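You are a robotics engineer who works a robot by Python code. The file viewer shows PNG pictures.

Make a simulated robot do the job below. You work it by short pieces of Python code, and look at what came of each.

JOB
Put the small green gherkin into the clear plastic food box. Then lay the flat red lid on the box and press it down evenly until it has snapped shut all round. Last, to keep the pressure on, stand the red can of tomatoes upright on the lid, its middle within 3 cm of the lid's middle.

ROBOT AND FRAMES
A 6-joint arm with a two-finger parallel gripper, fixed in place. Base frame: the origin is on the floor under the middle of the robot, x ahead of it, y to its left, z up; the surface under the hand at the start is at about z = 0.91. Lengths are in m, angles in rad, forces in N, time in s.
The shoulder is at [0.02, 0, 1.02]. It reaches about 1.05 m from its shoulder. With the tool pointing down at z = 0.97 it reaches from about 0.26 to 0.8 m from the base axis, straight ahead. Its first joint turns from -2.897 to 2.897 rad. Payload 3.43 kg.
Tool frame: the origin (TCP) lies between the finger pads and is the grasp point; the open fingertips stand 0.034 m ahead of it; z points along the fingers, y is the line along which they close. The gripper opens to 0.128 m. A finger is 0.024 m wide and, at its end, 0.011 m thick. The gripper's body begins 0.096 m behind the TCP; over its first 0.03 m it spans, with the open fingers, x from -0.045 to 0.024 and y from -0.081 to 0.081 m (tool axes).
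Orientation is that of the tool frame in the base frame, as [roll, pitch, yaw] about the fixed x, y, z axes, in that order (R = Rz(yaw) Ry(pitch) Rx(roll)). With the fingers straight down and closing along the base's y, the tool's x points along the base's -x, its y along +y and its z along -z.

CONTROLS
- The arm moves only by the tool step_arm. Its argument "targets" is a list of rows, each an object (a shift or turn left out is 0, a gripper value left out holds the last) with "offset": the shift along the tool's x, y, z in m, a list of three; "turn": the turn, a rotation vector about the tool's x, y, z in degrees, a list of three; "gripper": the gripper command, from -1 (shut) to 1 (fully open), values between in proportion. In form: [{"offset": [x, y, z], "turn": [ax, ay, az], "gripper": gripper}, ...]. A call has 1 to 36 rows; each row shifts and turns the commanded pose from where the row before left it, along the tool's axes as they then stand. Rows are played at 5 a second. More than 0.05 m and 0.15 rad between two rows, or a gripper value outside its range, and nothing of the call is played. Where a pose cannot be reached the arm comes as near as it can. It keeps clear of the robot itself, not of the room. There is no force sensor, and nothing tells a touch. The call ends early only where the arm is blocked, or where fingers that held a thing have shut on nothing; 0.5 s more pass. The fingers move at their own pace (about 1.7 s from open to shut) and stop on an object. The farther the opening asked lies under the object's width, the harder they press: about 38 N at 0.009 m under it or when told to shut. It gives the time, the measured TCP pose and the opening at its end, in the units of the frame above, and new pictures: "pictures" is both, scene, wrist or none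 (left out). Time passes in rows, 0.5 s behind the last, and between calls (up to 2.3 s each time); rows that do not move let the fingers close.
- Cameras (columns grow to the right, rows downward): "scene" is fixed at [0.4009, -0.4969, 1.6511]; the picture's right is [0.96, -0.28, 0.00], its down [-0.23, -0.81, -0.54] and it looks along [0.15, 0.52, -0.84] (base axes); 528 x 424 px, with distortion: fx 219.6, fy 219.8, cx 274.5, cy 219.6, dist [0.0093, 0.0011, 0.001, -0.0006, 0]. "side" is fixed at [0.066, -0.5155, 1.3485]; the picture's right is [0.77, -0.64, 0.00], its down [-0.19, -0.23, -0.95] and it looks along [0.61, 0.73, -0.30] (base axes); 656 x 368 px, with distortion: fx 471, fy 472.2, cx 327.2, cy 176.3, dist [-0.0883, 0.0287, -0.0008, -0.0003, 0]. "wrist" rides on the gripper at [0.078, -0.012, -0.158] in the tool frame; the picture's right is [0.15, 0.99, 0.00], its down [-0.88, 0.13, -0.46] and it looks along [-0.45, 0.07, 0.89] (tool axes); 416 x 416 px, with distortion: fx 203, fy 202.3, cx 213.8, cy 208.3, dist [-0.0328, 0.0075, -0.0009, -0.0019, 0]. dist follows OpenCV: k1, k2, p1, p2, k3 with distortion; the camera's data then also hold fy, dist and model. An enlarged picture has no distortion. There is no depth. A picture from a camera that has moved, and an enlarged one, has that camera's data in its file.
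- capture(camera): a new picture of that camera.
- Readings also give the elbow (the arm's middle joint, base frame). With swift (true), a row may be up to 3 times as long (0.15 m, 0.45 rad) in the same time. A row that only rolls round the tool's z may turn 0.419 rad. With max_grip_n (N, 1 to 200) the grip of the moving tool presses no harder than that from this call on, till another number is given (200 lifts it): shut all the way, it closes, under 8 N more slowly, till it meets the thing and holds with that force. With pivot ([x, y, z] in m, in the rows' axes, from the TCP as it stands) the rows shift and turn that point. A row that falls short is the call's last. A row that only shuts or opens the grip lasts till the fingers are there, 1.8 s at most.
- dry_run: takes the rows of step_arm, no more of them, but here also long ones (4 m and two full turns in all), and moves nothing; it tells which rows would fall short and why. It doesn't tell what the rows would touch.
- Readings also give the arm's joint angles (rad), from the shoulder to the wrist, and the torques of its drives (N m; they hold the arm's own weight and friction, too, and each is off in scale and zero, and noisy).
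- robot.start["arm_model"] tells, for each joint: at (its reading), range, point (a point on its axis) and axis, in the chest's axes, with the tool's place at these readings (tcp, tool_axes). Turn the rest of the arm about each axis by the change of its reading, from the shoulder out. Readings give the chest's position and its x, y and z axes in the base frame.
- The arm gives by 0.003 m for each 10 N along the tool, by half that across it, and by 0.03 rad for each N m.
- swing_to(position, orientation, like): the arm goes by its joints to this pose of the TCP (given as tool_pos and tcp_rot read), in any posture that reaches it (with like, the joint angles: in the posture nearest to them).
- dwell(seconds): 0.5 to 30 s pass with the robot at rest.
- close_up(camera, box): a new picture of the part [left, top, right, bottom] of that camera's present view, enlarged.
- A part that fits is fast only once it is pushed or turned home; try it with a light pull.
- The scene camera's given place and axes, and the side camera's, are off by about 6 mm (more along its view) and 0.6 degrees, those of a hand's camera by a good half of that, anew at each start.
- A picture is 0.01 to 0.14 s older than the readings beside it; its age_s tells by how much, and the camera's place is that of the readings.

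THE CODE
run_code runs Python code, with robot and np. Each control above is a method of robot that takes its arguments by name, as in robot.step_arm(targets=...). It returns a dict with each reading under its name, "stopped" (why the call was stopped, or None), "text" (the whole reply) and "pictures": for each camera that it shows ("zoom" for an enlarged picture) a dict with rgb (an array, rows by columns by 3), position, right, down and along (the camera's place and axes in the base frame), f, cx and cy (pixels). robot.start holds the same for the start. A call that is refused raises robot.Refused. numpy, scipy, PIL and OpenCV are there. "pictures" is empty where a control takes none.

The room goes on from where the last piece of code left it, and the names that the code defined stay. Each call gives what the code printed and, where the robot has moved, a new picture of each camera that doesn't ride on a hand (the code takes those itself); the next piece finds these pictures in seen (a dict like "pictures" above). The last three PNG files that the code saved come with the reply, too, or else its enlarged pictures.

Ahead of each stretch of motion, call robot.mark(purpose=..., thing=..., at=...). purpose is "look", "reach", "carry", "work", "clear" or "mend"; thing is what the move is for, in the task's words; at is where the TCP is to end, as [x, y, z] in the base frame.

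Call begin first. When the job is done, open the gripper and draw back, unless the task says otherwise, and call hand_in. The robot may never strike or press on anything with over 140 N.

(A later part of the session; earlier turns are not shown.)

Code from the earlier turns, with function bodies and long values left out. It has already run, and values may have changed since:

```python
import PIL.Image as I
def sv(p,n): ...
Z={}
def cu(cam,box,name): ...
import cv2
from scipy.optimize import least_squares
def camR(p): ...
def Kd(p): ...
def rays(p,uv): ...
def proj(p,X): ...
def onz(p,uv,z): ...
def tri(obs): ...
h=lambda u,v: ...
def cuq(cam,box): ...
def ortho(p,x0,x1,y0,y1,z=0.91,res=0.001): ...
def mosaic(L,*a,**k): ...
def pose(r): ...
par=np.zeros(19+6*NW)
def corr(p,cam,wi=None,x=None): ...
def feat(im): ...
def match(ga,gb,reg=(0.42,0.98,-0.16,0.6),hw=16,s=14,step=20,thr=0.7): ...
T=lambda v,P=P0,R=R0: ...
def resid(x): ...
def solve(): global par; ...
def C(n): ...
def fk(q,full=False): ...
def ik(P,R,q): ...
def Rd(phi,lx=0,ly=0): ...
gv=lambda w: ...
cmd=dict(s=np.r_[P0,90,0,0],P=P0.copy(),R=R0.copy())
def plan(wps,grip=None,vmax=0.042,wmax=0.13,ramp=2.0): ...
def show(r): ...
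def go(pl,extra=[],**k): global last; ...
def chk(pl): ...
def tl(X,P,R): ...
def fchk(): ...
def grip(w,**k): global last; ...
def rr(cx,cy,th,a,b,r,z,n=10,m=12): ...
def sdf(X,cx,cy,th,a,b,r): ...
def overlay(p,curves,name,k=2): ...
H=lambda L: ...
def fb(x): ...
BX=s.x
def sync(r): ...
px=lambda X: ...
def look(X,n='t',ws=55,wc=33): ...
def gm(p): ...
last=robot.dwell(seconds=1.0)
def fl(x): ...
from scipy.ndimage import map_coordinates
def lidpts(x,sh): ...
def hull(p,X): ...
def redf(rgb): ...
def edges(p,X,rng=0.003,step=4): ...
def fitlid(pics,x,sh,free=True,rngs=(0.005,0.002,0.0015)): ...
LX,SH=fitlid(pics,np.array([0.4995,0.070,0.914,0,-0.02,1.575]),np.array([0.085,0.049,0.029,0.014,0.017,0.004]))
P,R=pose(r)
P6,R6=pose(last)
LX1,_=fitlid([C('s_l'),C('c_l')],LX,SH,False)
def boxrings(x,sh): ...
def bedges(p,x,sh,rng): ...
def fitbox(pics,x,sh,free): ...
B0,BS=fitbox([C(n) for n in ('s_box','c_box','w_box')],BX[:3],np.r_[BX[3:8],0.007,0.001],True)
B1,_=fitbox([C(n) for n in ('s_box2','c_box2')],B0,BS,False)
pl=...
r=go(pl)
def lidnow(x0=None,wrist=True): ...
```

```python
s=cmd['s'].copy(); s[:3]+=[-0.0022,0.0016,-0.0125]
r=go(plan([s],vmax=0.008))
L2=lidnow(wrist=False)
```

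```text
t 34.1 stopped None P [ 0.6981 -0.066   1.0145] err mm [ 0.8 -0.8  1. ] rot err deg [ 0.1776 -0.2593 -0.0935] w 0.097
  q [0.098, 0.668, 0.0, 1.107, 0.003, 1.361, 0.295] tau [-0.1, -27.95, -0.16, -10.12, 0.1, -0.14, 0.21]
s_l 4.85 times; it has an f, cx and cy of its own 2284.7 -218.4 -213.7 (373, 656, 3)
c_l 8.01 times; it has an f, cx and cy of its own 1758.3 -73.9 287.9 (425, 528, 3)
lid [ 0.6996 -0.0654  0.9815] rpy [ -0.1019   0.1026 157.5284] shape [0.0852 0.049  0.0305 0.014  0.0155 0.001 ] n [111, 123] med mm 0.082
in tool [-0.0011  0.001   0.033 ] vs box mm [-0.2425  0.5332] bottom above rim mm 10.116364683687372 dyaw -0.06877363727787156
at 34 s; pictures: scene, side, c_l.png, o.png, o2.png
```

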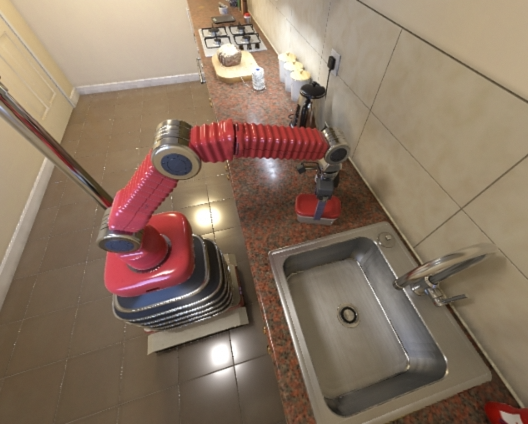

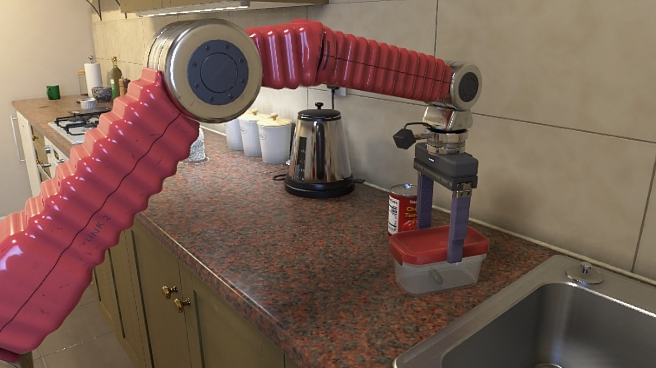

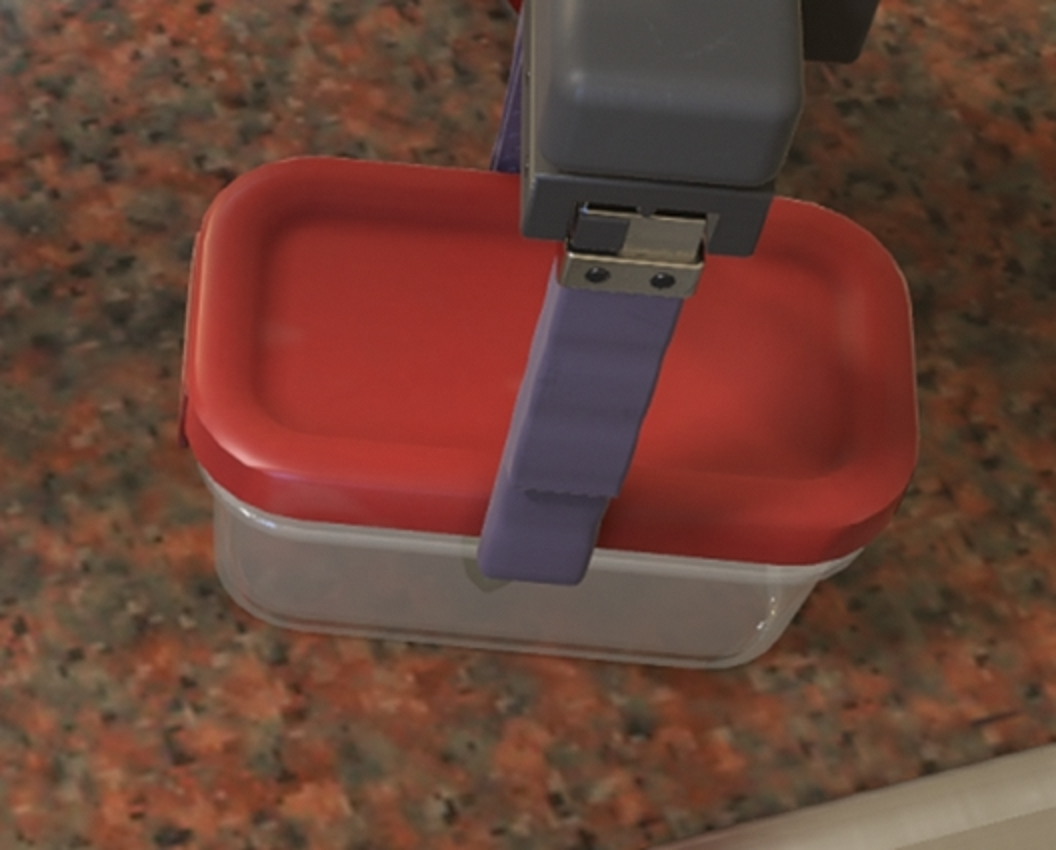

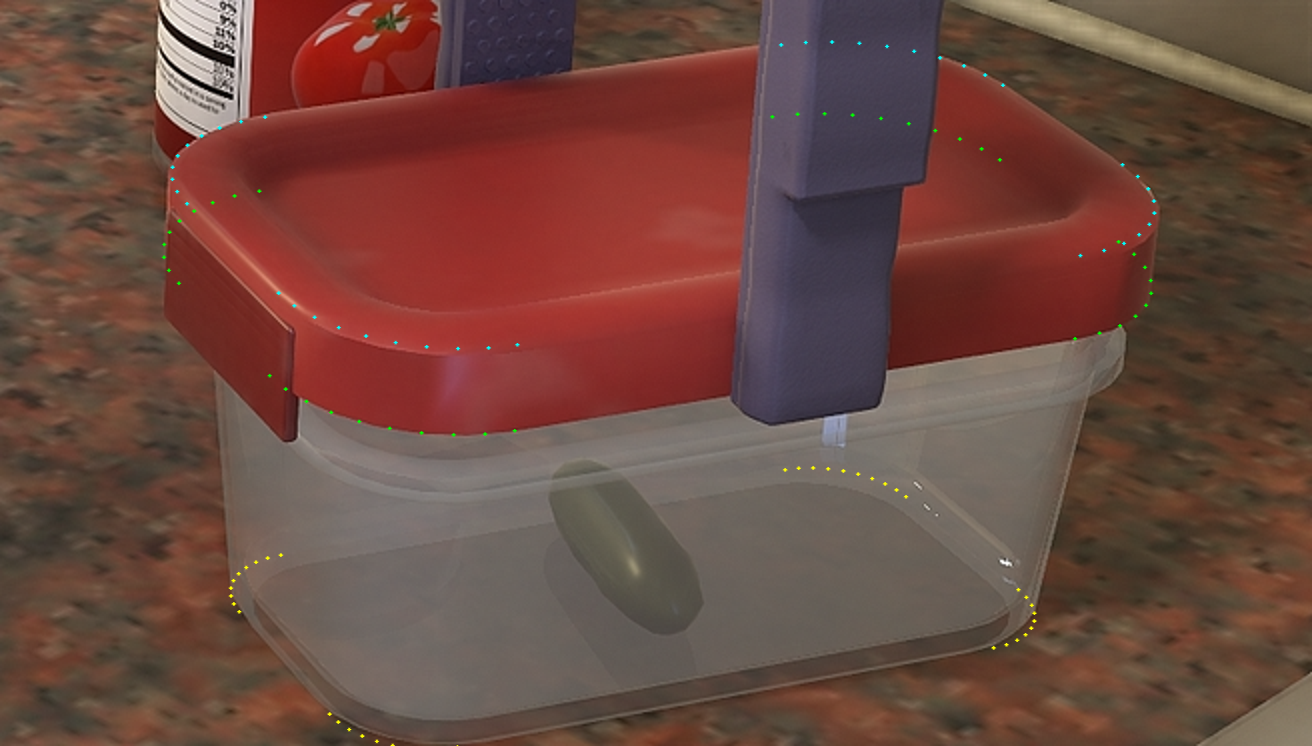

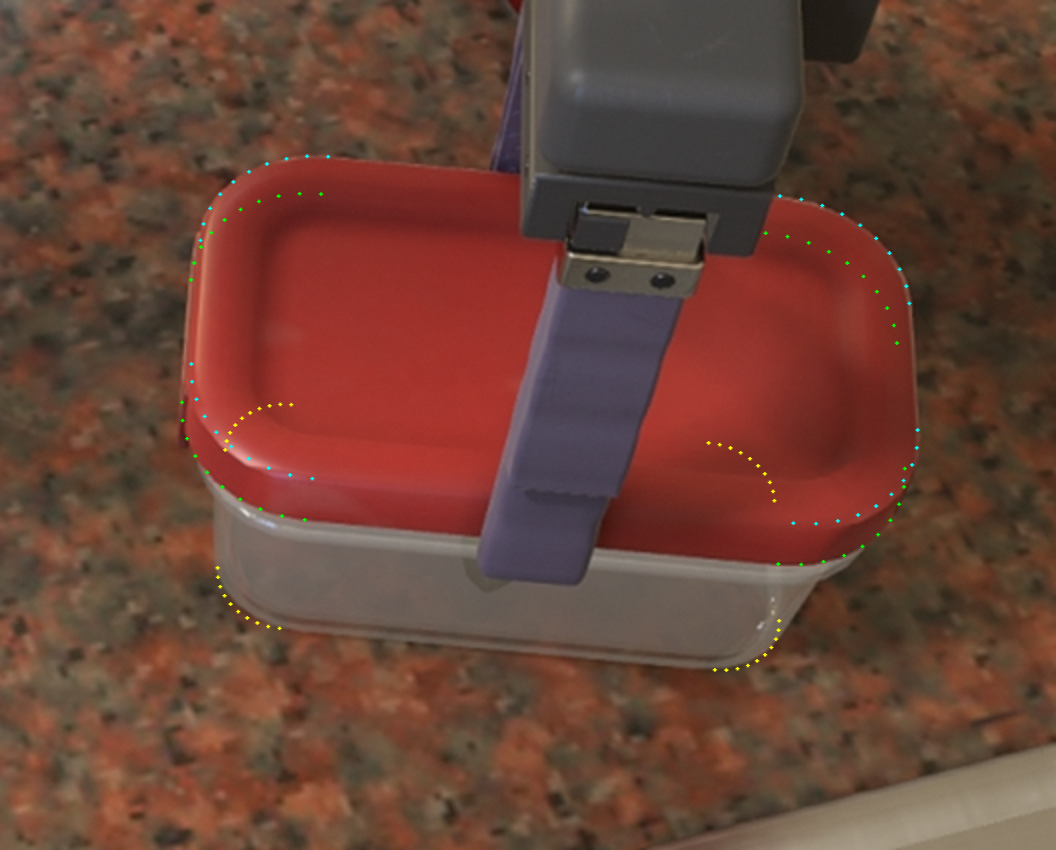

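```python
tau0=np.array(last['joint torques'])
def force(r=None):
    r=r or last; _,_,J=fk(r['joint angles'],True); d=np.array(r['joint torques'])-tau0
    F=-np.linalg.lstsq(J[:3].T,d,rcond=None)[0]; P,_=pose(r)
    print('force on tool',F.round(1),'by give',round((P[2]-cmd['P'][2]-0.001)/0.0003,1)); return F
s=cmd['s'].copy(); s[:3]+=[0.0002,-0.0003,-0.018]
r=go(plan([s],vmax=0.005)); force()
L2=lidnow(wrist=False)
```

```text
t 36.0 stopped None P [ 0.6979 -0.0657  0.9962] err mm [ 0.4 -0.2  0.7] rot err deg [ 0.1465 -0.1845 -0.0937] w 0.0974
  q [0.098, 0.675, 0.0, 1.133, 0.003, 1.33, 0.293] tau [-0.92, -25.88, -0.18, -8.36, -0.05, 0.05, 0.24]
force on tool [ 1.2 -1.1  3.1] by give -1.0
s_l 4.85 times; it has an f, cx and cy of its own 2284.7 -218.4 -213.7 (373, 656, 3)
c_l 8.01 times; it has an f, cx and cy of its own 1758.3 -73.9 287.9 (425, 528, 3)
lid [ 0.6998 -0.0662  0.9658] rpy [ -0.1877   2.4337 157.5434] shape [0.0852 0.049  0.0305 0.014  0.0155 0.001 ] n [127, 146] med mm 0.089
in tool [-0.0019  0.0001  0.0304] vs box mm [-0.0643 -0.2946] bottom above rim mm -5.5445629495409765 dyaw -0.053732326997533164
at 36 s; pictures: scene, side, c_l.png, o.png, o2.png
```

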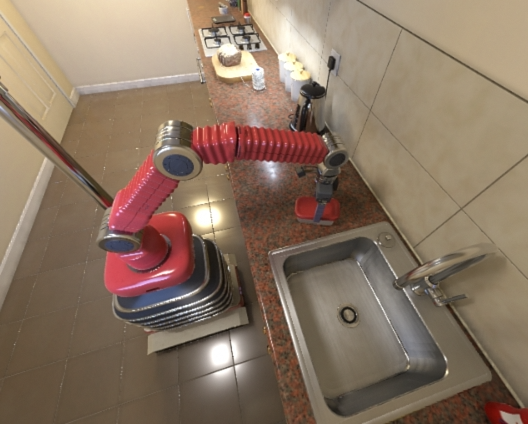

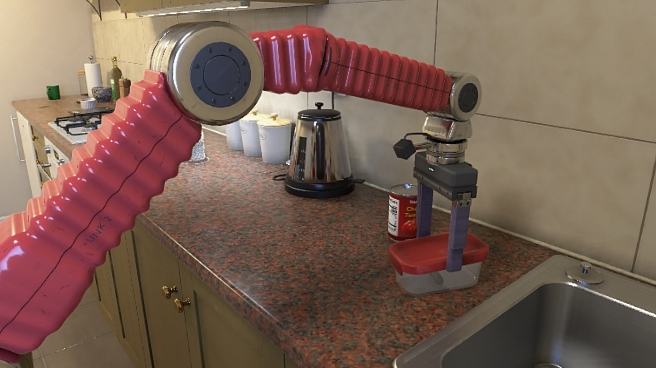

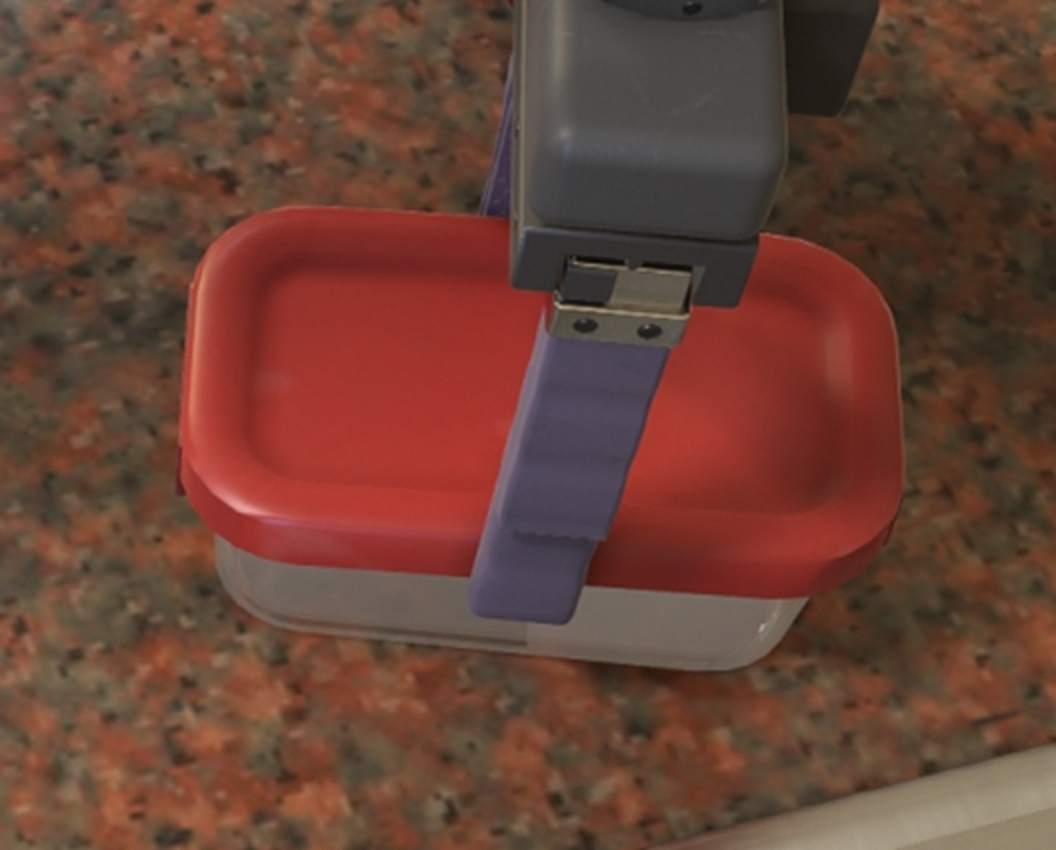

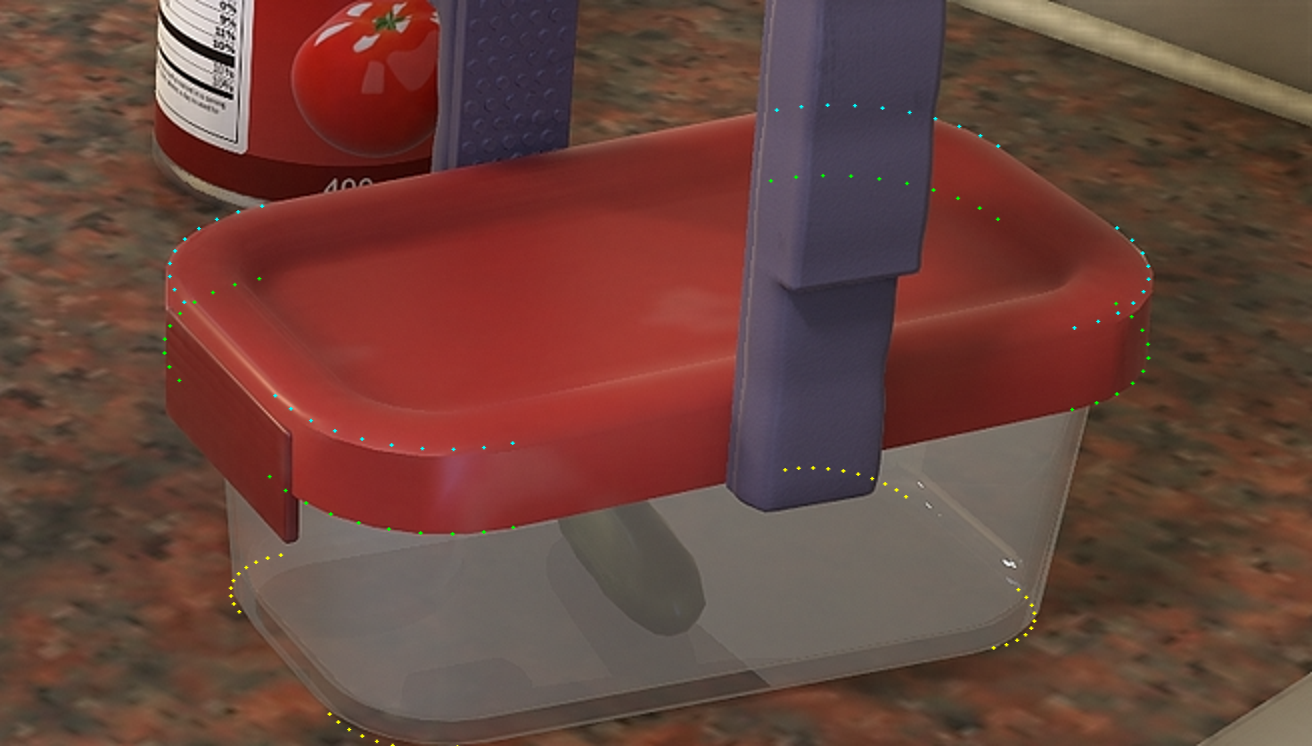

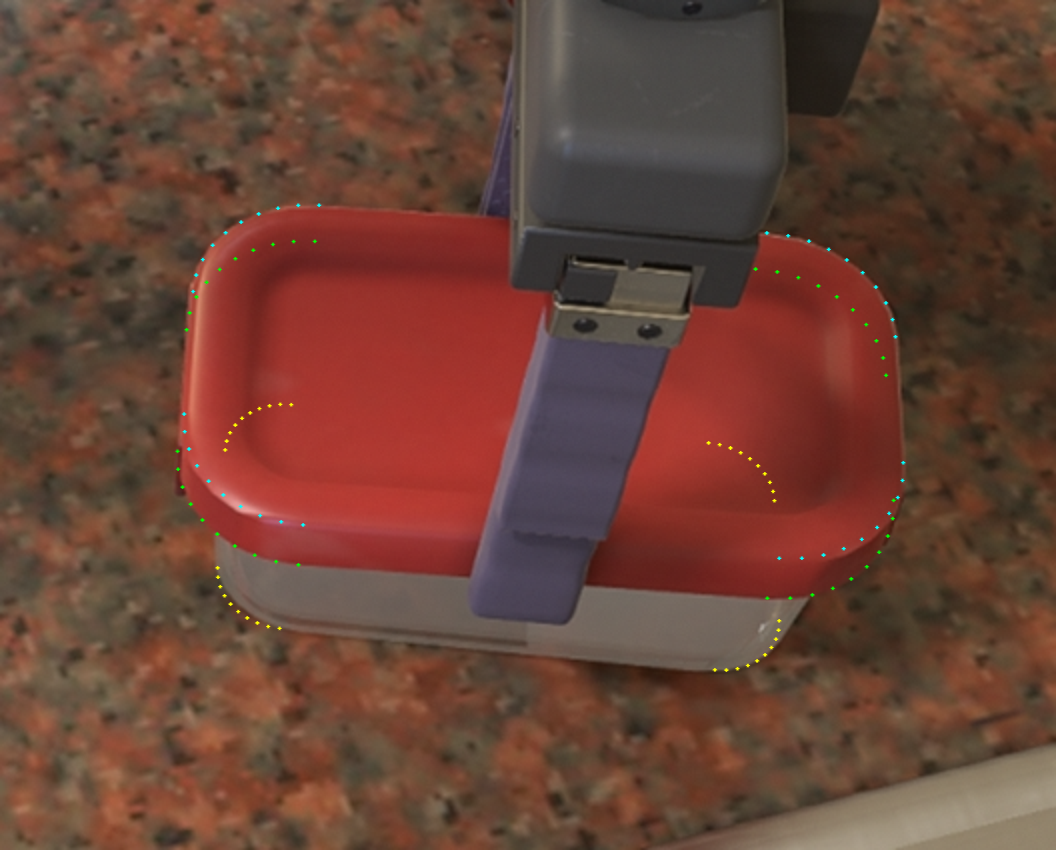

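```python
cu('scene',[284,184,350,237],'c_box3');cu('side',[382,228,502,300],'s_box3')
def shift(a,b,c,hw=10,s=5):
    c=np.round(h(*c)).astype(int); A=Z[a]['rgb'].astype(np.float32); B=Z[b]['rgb'].astype(np.float32)
    m=cv2.matchTemplate(B[c[1]-hw-s:c[1]+hw+s+1,c[0]-hw-s:c[0]+hw+s+1],A[c[1]-hw:c[1]+hw+1,c[0]-hw:c[0]+hw+1],cv2.TM_CCOEFF_NORMED)
    m=cv2.resize(m,None,fx=10,fy=10,interpolation=cv2.INTER_CUBIC); _,mx,_,l=cv2.minMaxLoc(m); return (np.array(l)+.5)/10-.5-s,round(mx,2)
for c in [(980,508),(630,570),(1000,570),(190,560),(330,685),(700,645),(1150,500)]: print('side',c,shift('s_box2','s_box3',c))
for c in [(756,618),(220,585),(745,650),(500,640),(950,500)]: print('scene',c,shift('c_box2','c_box3',c))
a=np.vstack([Z['s_box2']['rgb'][170:,40:600],Z['s_box3']['rgb'][170:,40:600]]); I.fromarray(a).resize((560*3,a.shape[0]*3),I.BICUBIC).save('o.png')
cu('side',[440,235,505,285],'s_t'); cu('wrist',[85,65,345,325],'w_t');
```

```text
c_box3 8.00 times; it has an f, cx and cy of its own 1756.2 -75.8 285.2 (425, 528, 3)
s_box3 5.04 times; it has an f, cx and cy of its own 2373.3 -259.1 -260.6 (373, 656, 3)
side (980, 508) (array([2.05, 0.55]), 0.86)
side (630, 570) (array([1.15, 0.45]), 0.89)
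side (1000, 570) (array([1.75, 0.85]), 0.9)
side (190, 560) (array([ 0.85, -0.25]), 0.93)
side (330, 685) (array([-0.05, -0.05]), 0.98)
side (700, 645) (array([-1.35,  0.95]), 0.94)
side (1150, 500) (array([0.35, 0.25]), 0.98)
scene (756, 618) (array([0.55, 1.35]), 0.91)
scene (220, 585) (array([0.35, 0.25]), 0.99)
scene (745, 650) (array([0.45, 1.35]), 0.88)
scene (500, 640) (array([-0.25,  0.65]), 0.99)
scene (950, 500) (array([ 0.05, -0.15]), 0.99)
s_t 7.25 times; it has an f, cx and cy of its own 3415.2 -739.9 -427.5 (373, 656, 3)
w_t 1.55 times; it has an f, cx and cy of its own 315.4 204.9 229.0 (416, 416, 3)
at 36 s; pictures: o.png, s_t.png, w_t.png
```

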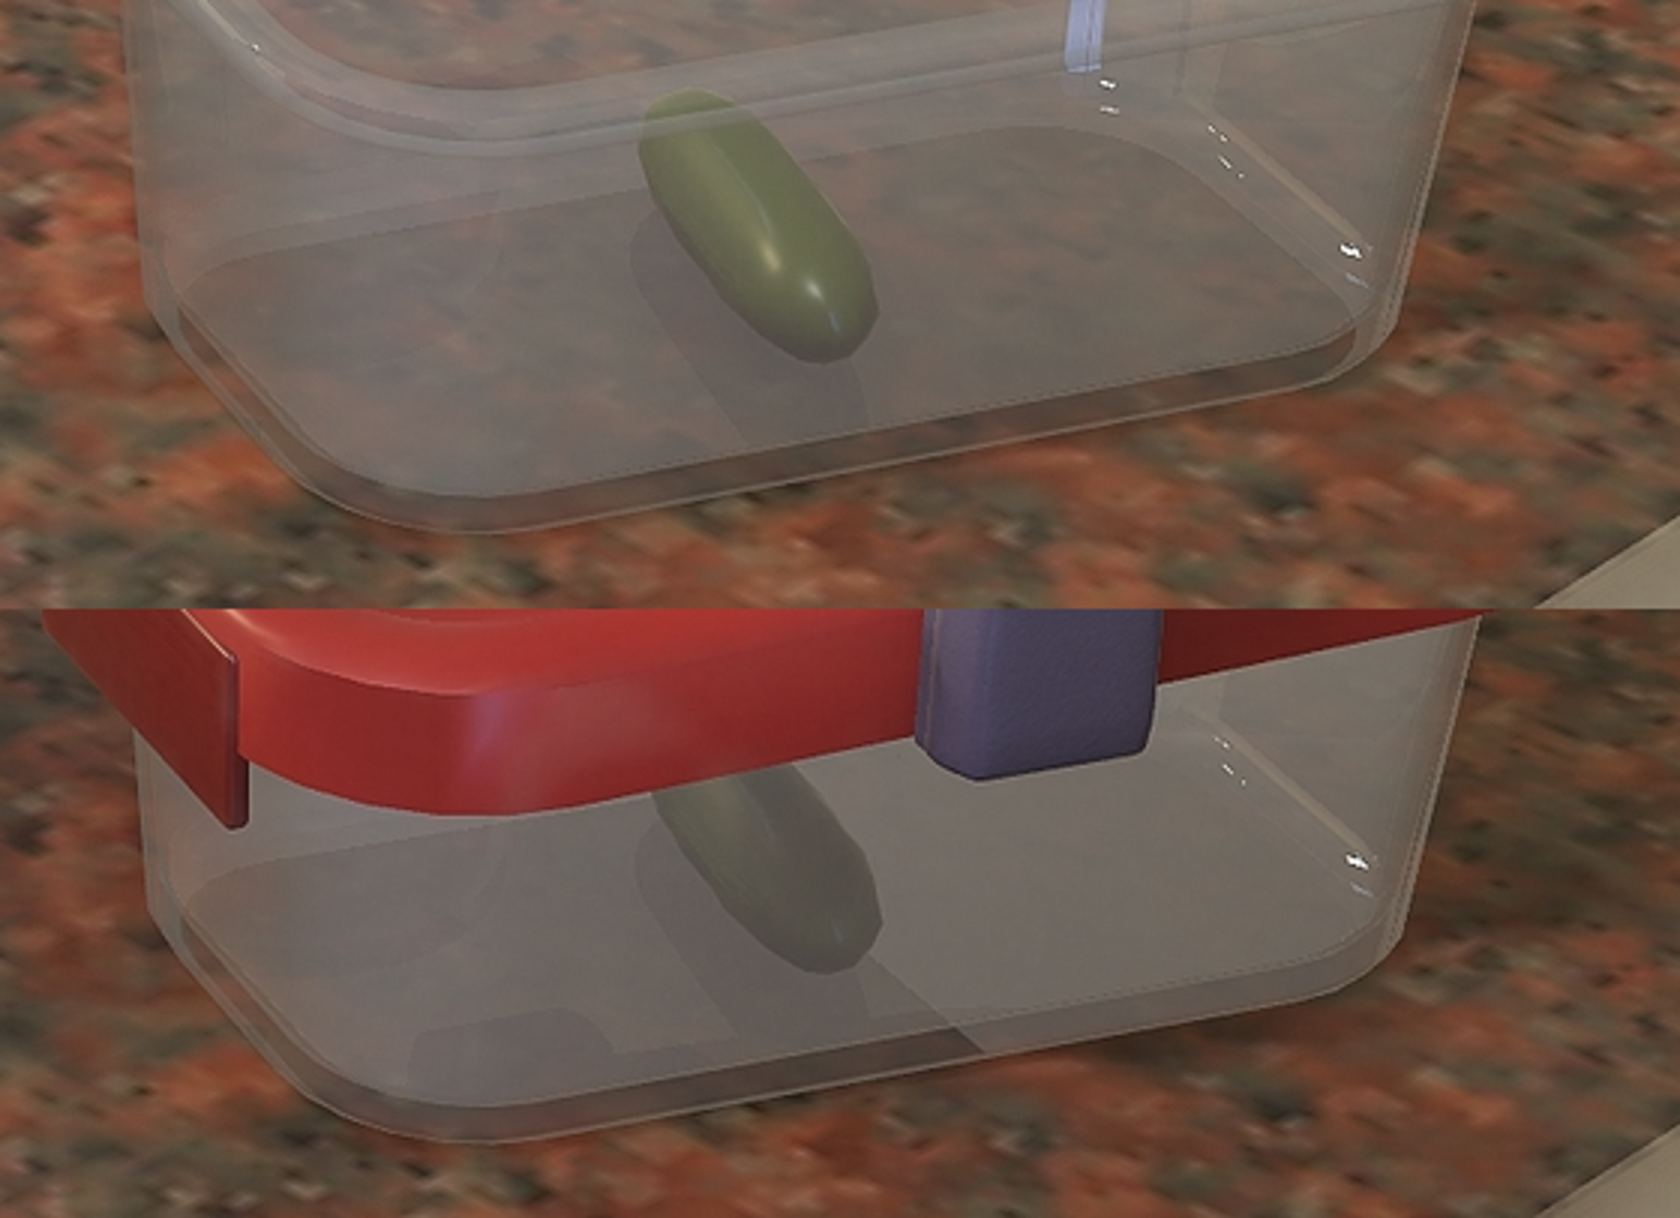

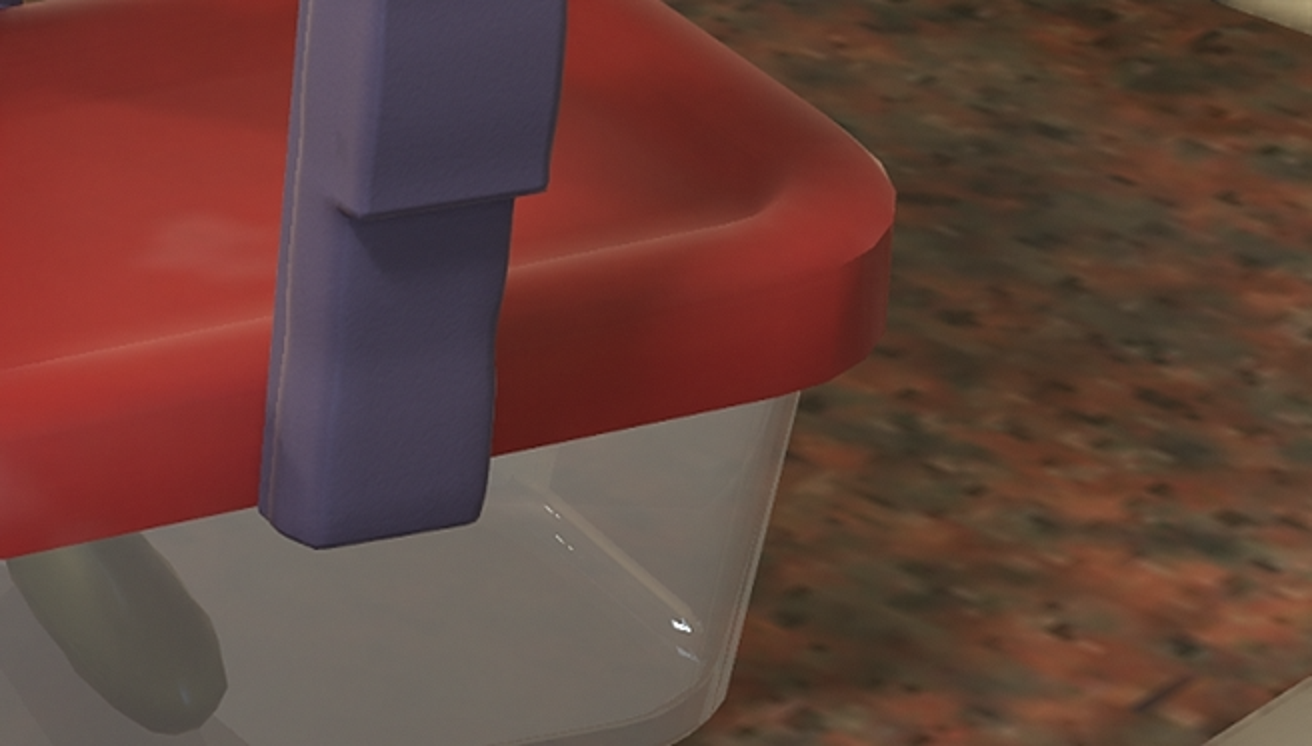

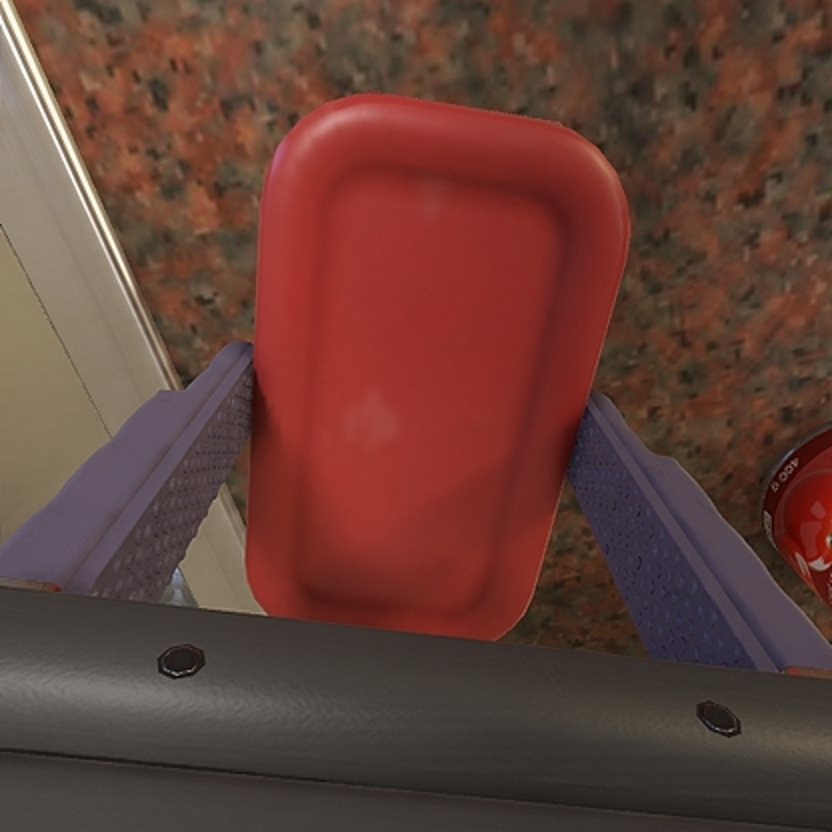

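```python
robot.mark(purpose='work',thing='flat red lid',at=[0.6977,-0.0657,0.991])
s=cmd['s'].copy(); s[:3]+=[0.0003,-0.0001,-0.009]
r=go(plan([s],vmax=0.004),max_grip_n=32); force()
L3=lidnow(L2,wrist=False)
```

```text
t 37.2 stopped None P [ 0.7    -0.0653  0.994 ] err mm [2.2 0.3 7.5] rot err deg [0.206  0.4109 0.0206] w 0.0974
  q [0.098, 0.689, 0.0, 1.121, 0.003, 1.339, 0.293] tau [-1.75, -19.35, -0.19, -4.32, 0.72, -0.45, 0.23]
force on tool [ 0.5 -2.5 12.9] by give 21.7
s_l 4.85 times; it has an f, cx and cy of its own 2284.7 -218.4 -213.7 (373, 656, 3)
c_l 8.01 times; it has an f, cx and cy of its own 1758.3 -73.9 287.9 (425, 528, 3)
lid [ 0.7002 -0.0662  0.9623] rpy [  0.0611   0.4711 157.5811] shape [0.0852 0.049  0.0305 0.014  0.0155 0.001 ] n [123, 130] med mm 0.076
in tool [-0.0008 -0.0008  0.0317] vs box mm [ 0.3854 -0.2658] bottom above rim mm -9.093602815784308 dyaw -0.016024262769036568
at 37 s; pictures: scene, side, c_l.png, o.png, o2.png
```

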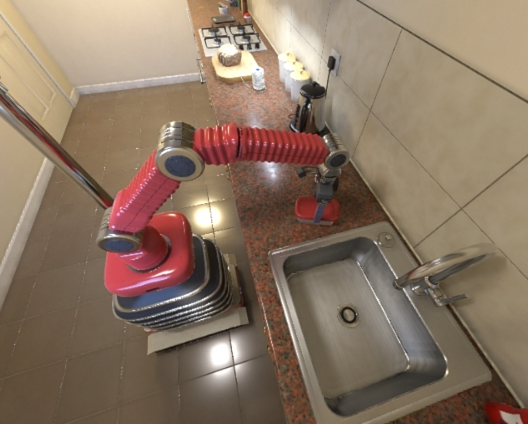

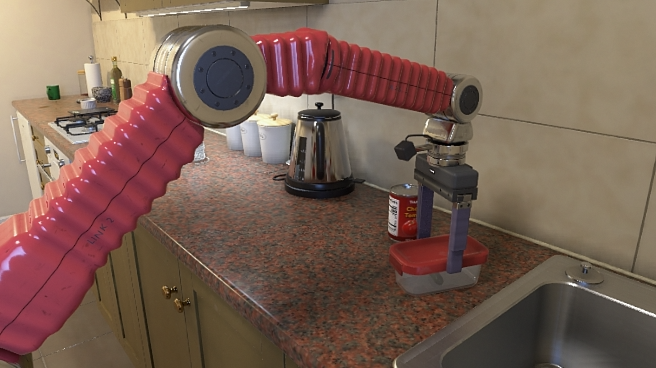

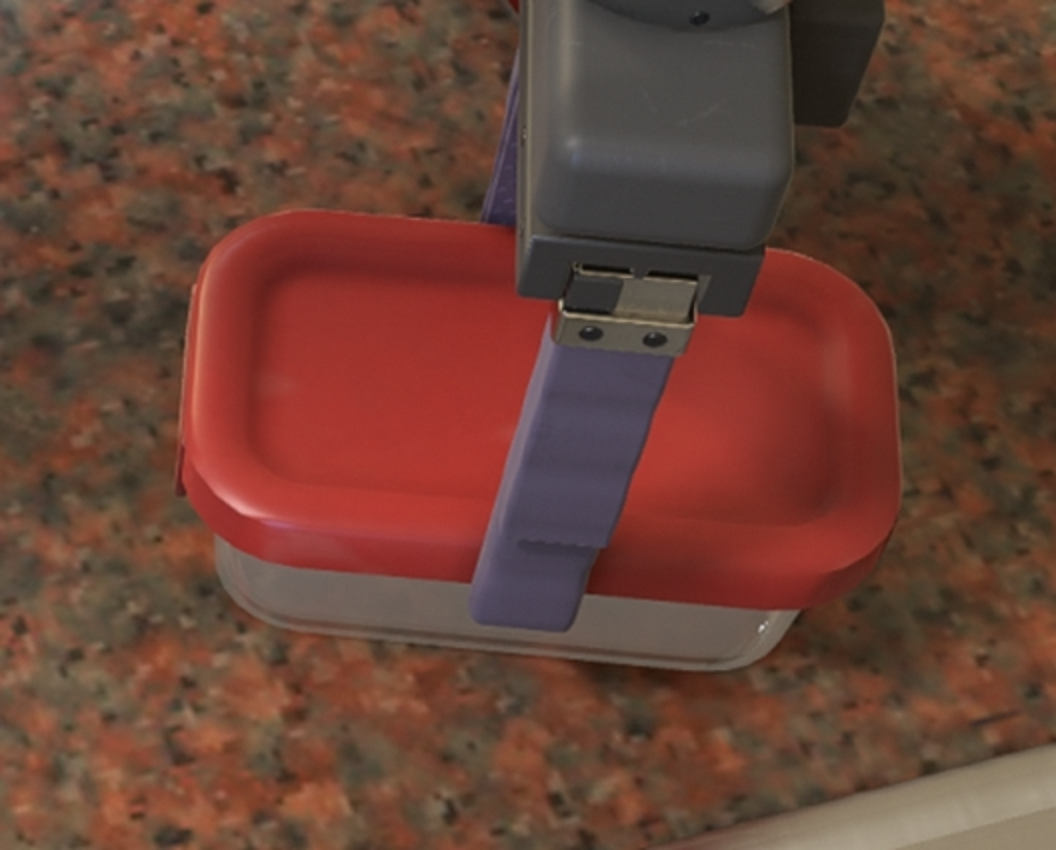

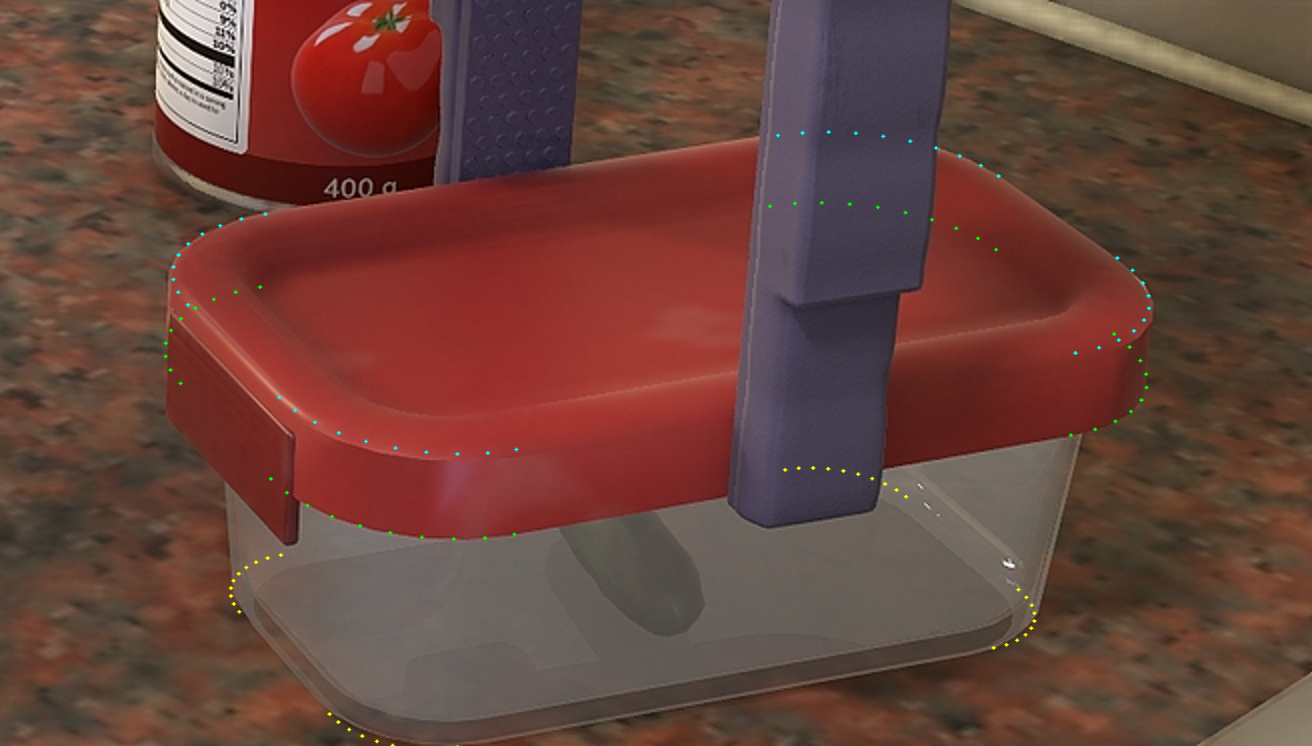

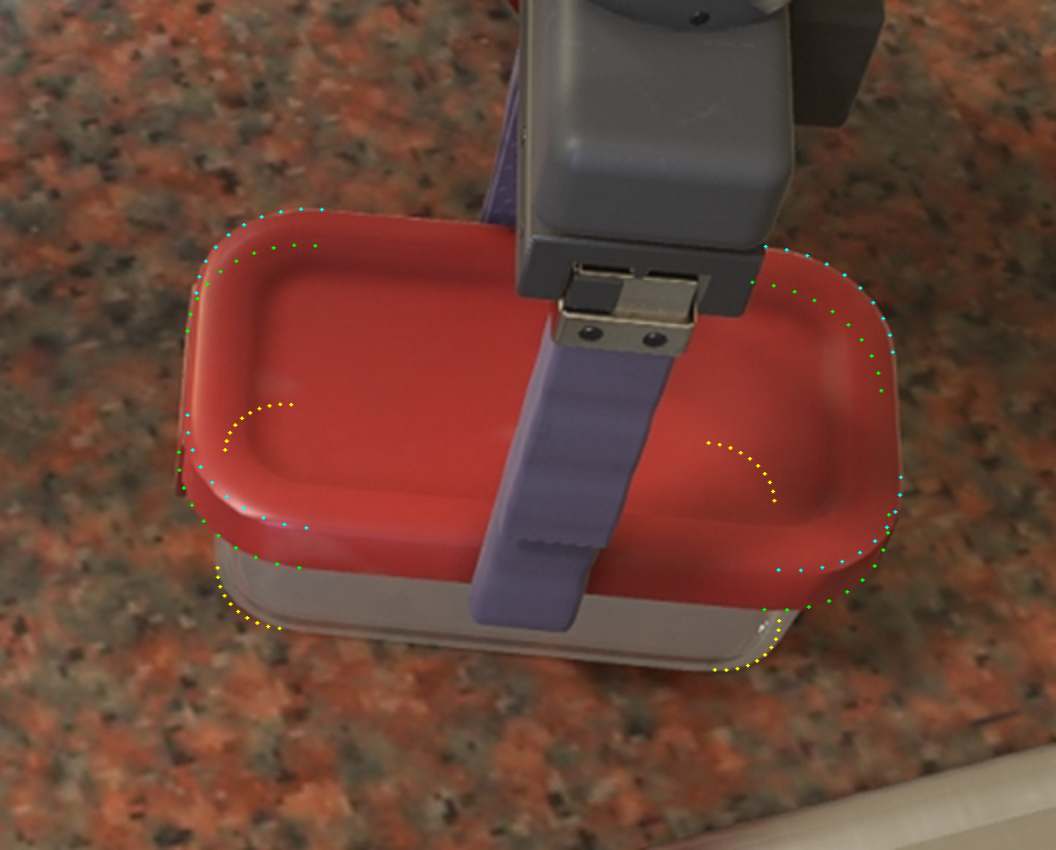

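```python
s=cmd['s'].copy(); s[:3]+=[-0.0008,-0.0005,-0.011]; s[4]+=0.4
r=go(plan([s],vmax=0.004),max_grip_n=38); force()
L4=lidnow(L3,wrist=False)
```

```text
t 38.3 stopped None P [ 0.6998 -0.0652  0.9937] err mm [ 2.8  0.9 18.2] rot err deg [0.103  0.1097 0.0215] w 0.0969
  q [0.096, 0.681, 0.0, 1.136, 0.0, 1.319, 0.295] tau [-0.65, -4.99, -0.09, 3.51, -0.01, -0.64, 0.22]
force on tool [-0.9 -0.6 33.9] by give 57.3
s_l 4.85 times; it has an f, cx and cy of its own 2284.7 -218.4 -213.7 (373, 656, 3)
c_l 8.01 times; it has an f, cx and cy of its own 1758.3 -73.9 287.9 (425, 528, 3)
lid [ 0.7002 -0.0662  0.9622] rpy [ -0.0257   0.4185 157.5836] shape [0.0852 0.049  0.0305 0.014  0.0155 0.001 ] n [125, 134] med mm 0.089
in tool [-0.0006 -0.0009  0.0315] vs box mm [ 0.3866 -0.2359] bottom above rim mm -9.162551877346491 dyaw -0.013576965540352148
at 38 s; pictures: scene, side, c_l.png, o.png, o2.png
```

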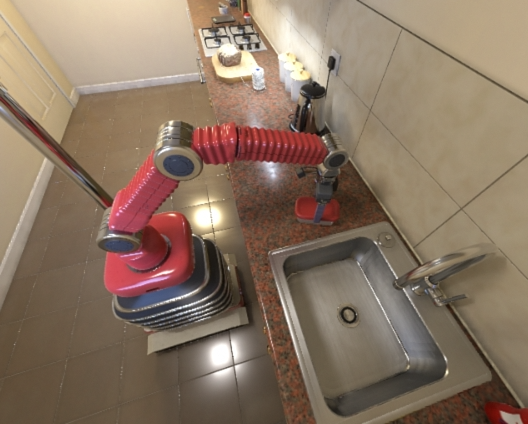

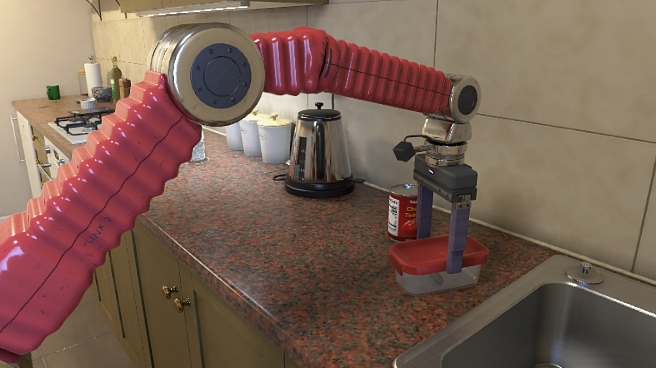

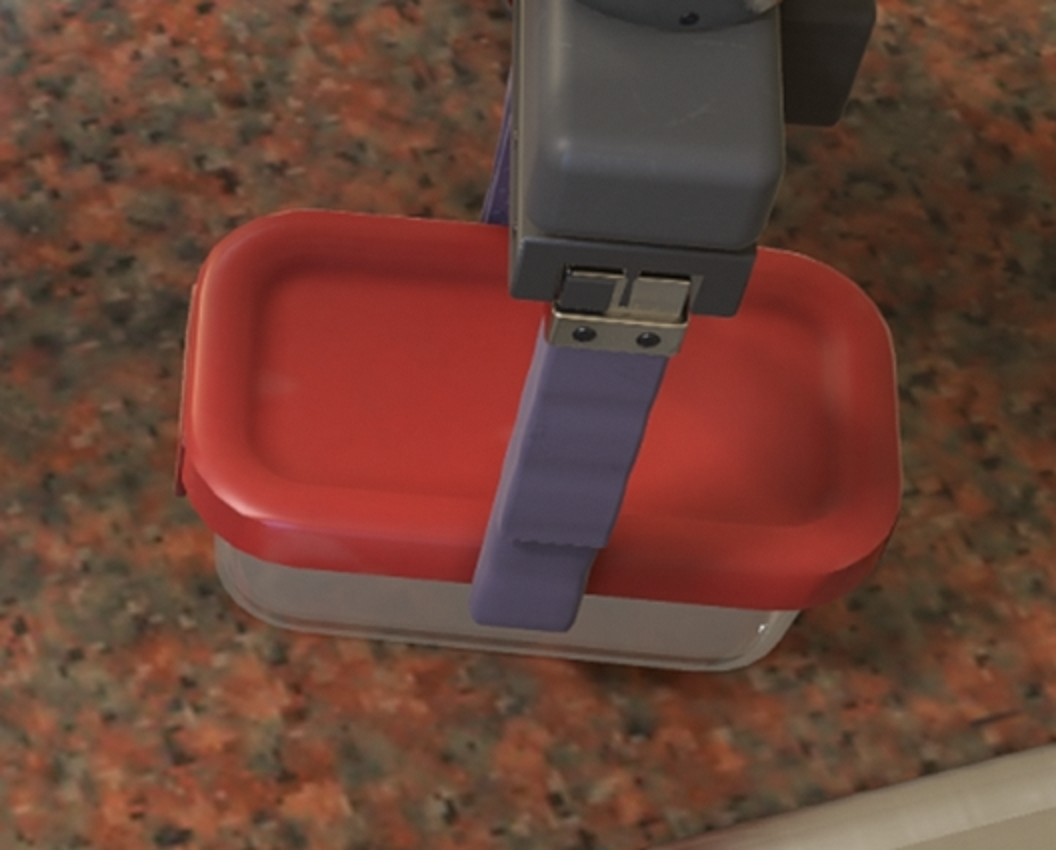

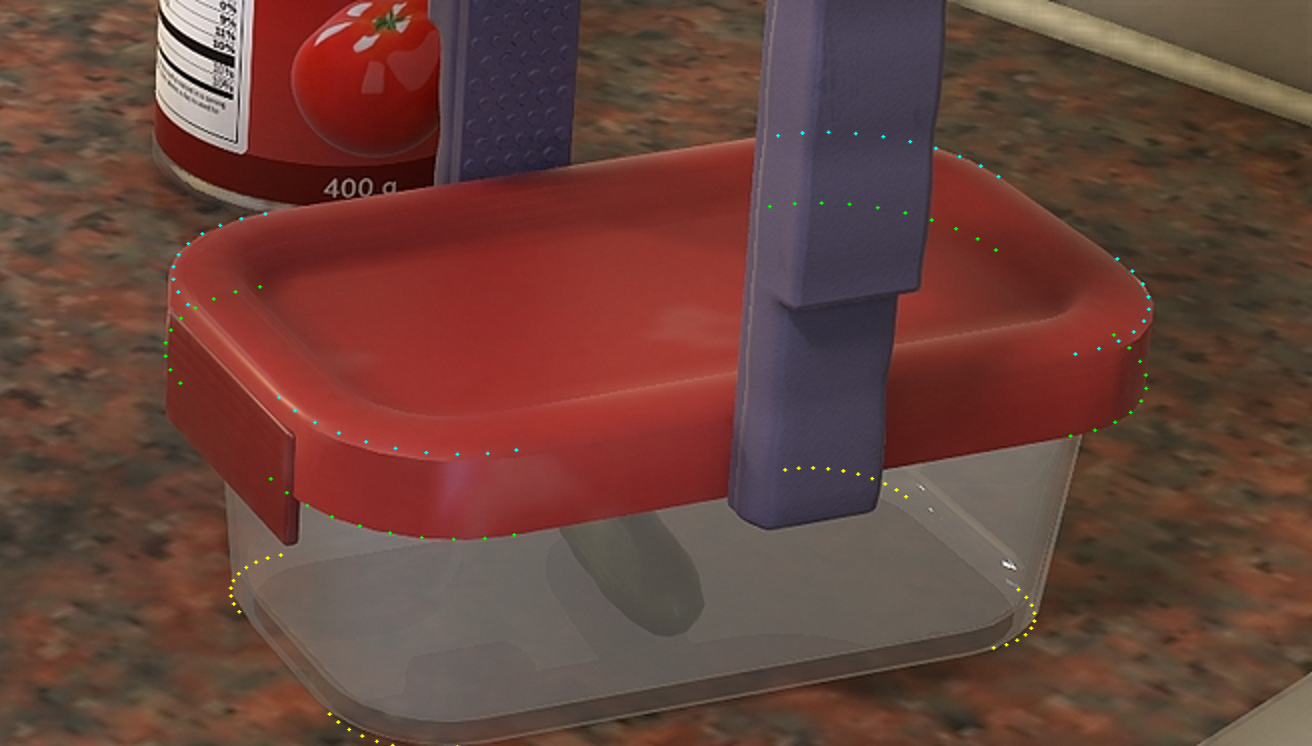

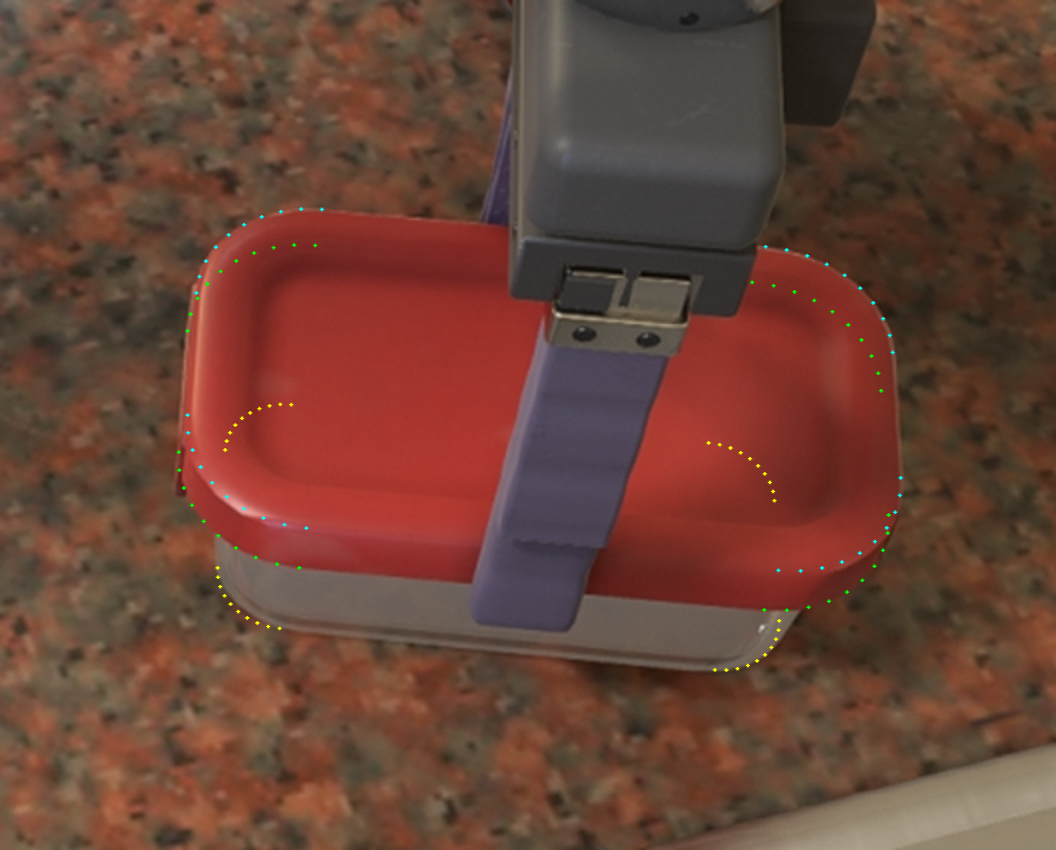

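```python
s=cmd['s'].copy(); s[:3]+=[-0.0005,-0.0003,-0.007]
r=go(plan([s],vmax=0.004)); force()
L5=lidnow(L4,wrist=False)
```

```text
t 39.4 stopped None P [ 0.6988 -0.0655  0.9928] err mm [ 2.3  0.9 24.3] rot err deg [-0.1714 -0.7068  0.0226] w 0.097
  q [0.096, 0.672, 0.0, 1.154, 0.0, 1.297, 0.295] tau [1.3, 4.34, -0.05, 9.49, -0.17, 0.1, 0.16]
force on tool [ 1.1  1.8 47.4] by give 77.7
s_l 4.85 times; it has an f, cx and cy of its own 2284.7 -218.4 -213.7 (373, 656, 3)
c_l 8.01 times; it has an f, cx and cy of its own 1758.3 -73.9 287.9 (425, 528, 3)
lid [ 0.7003 -0.0662  0.9621] rpy [  0.0188   0.3787 157.5798] shape [0.0852 0.049  0.0305 0.014  0.0155 0.001 ] n [124, 131] med mm 0.094
in tool [-0.0011 -0.0002  0.0307] vs box mm [ 0.4908 -0.284 ] bottom above rim mm -9.280026431291223 dyaw -0.017382086604271763
at 39 s; pictures: scene, side, c_l.png, o.png, o2.png
```

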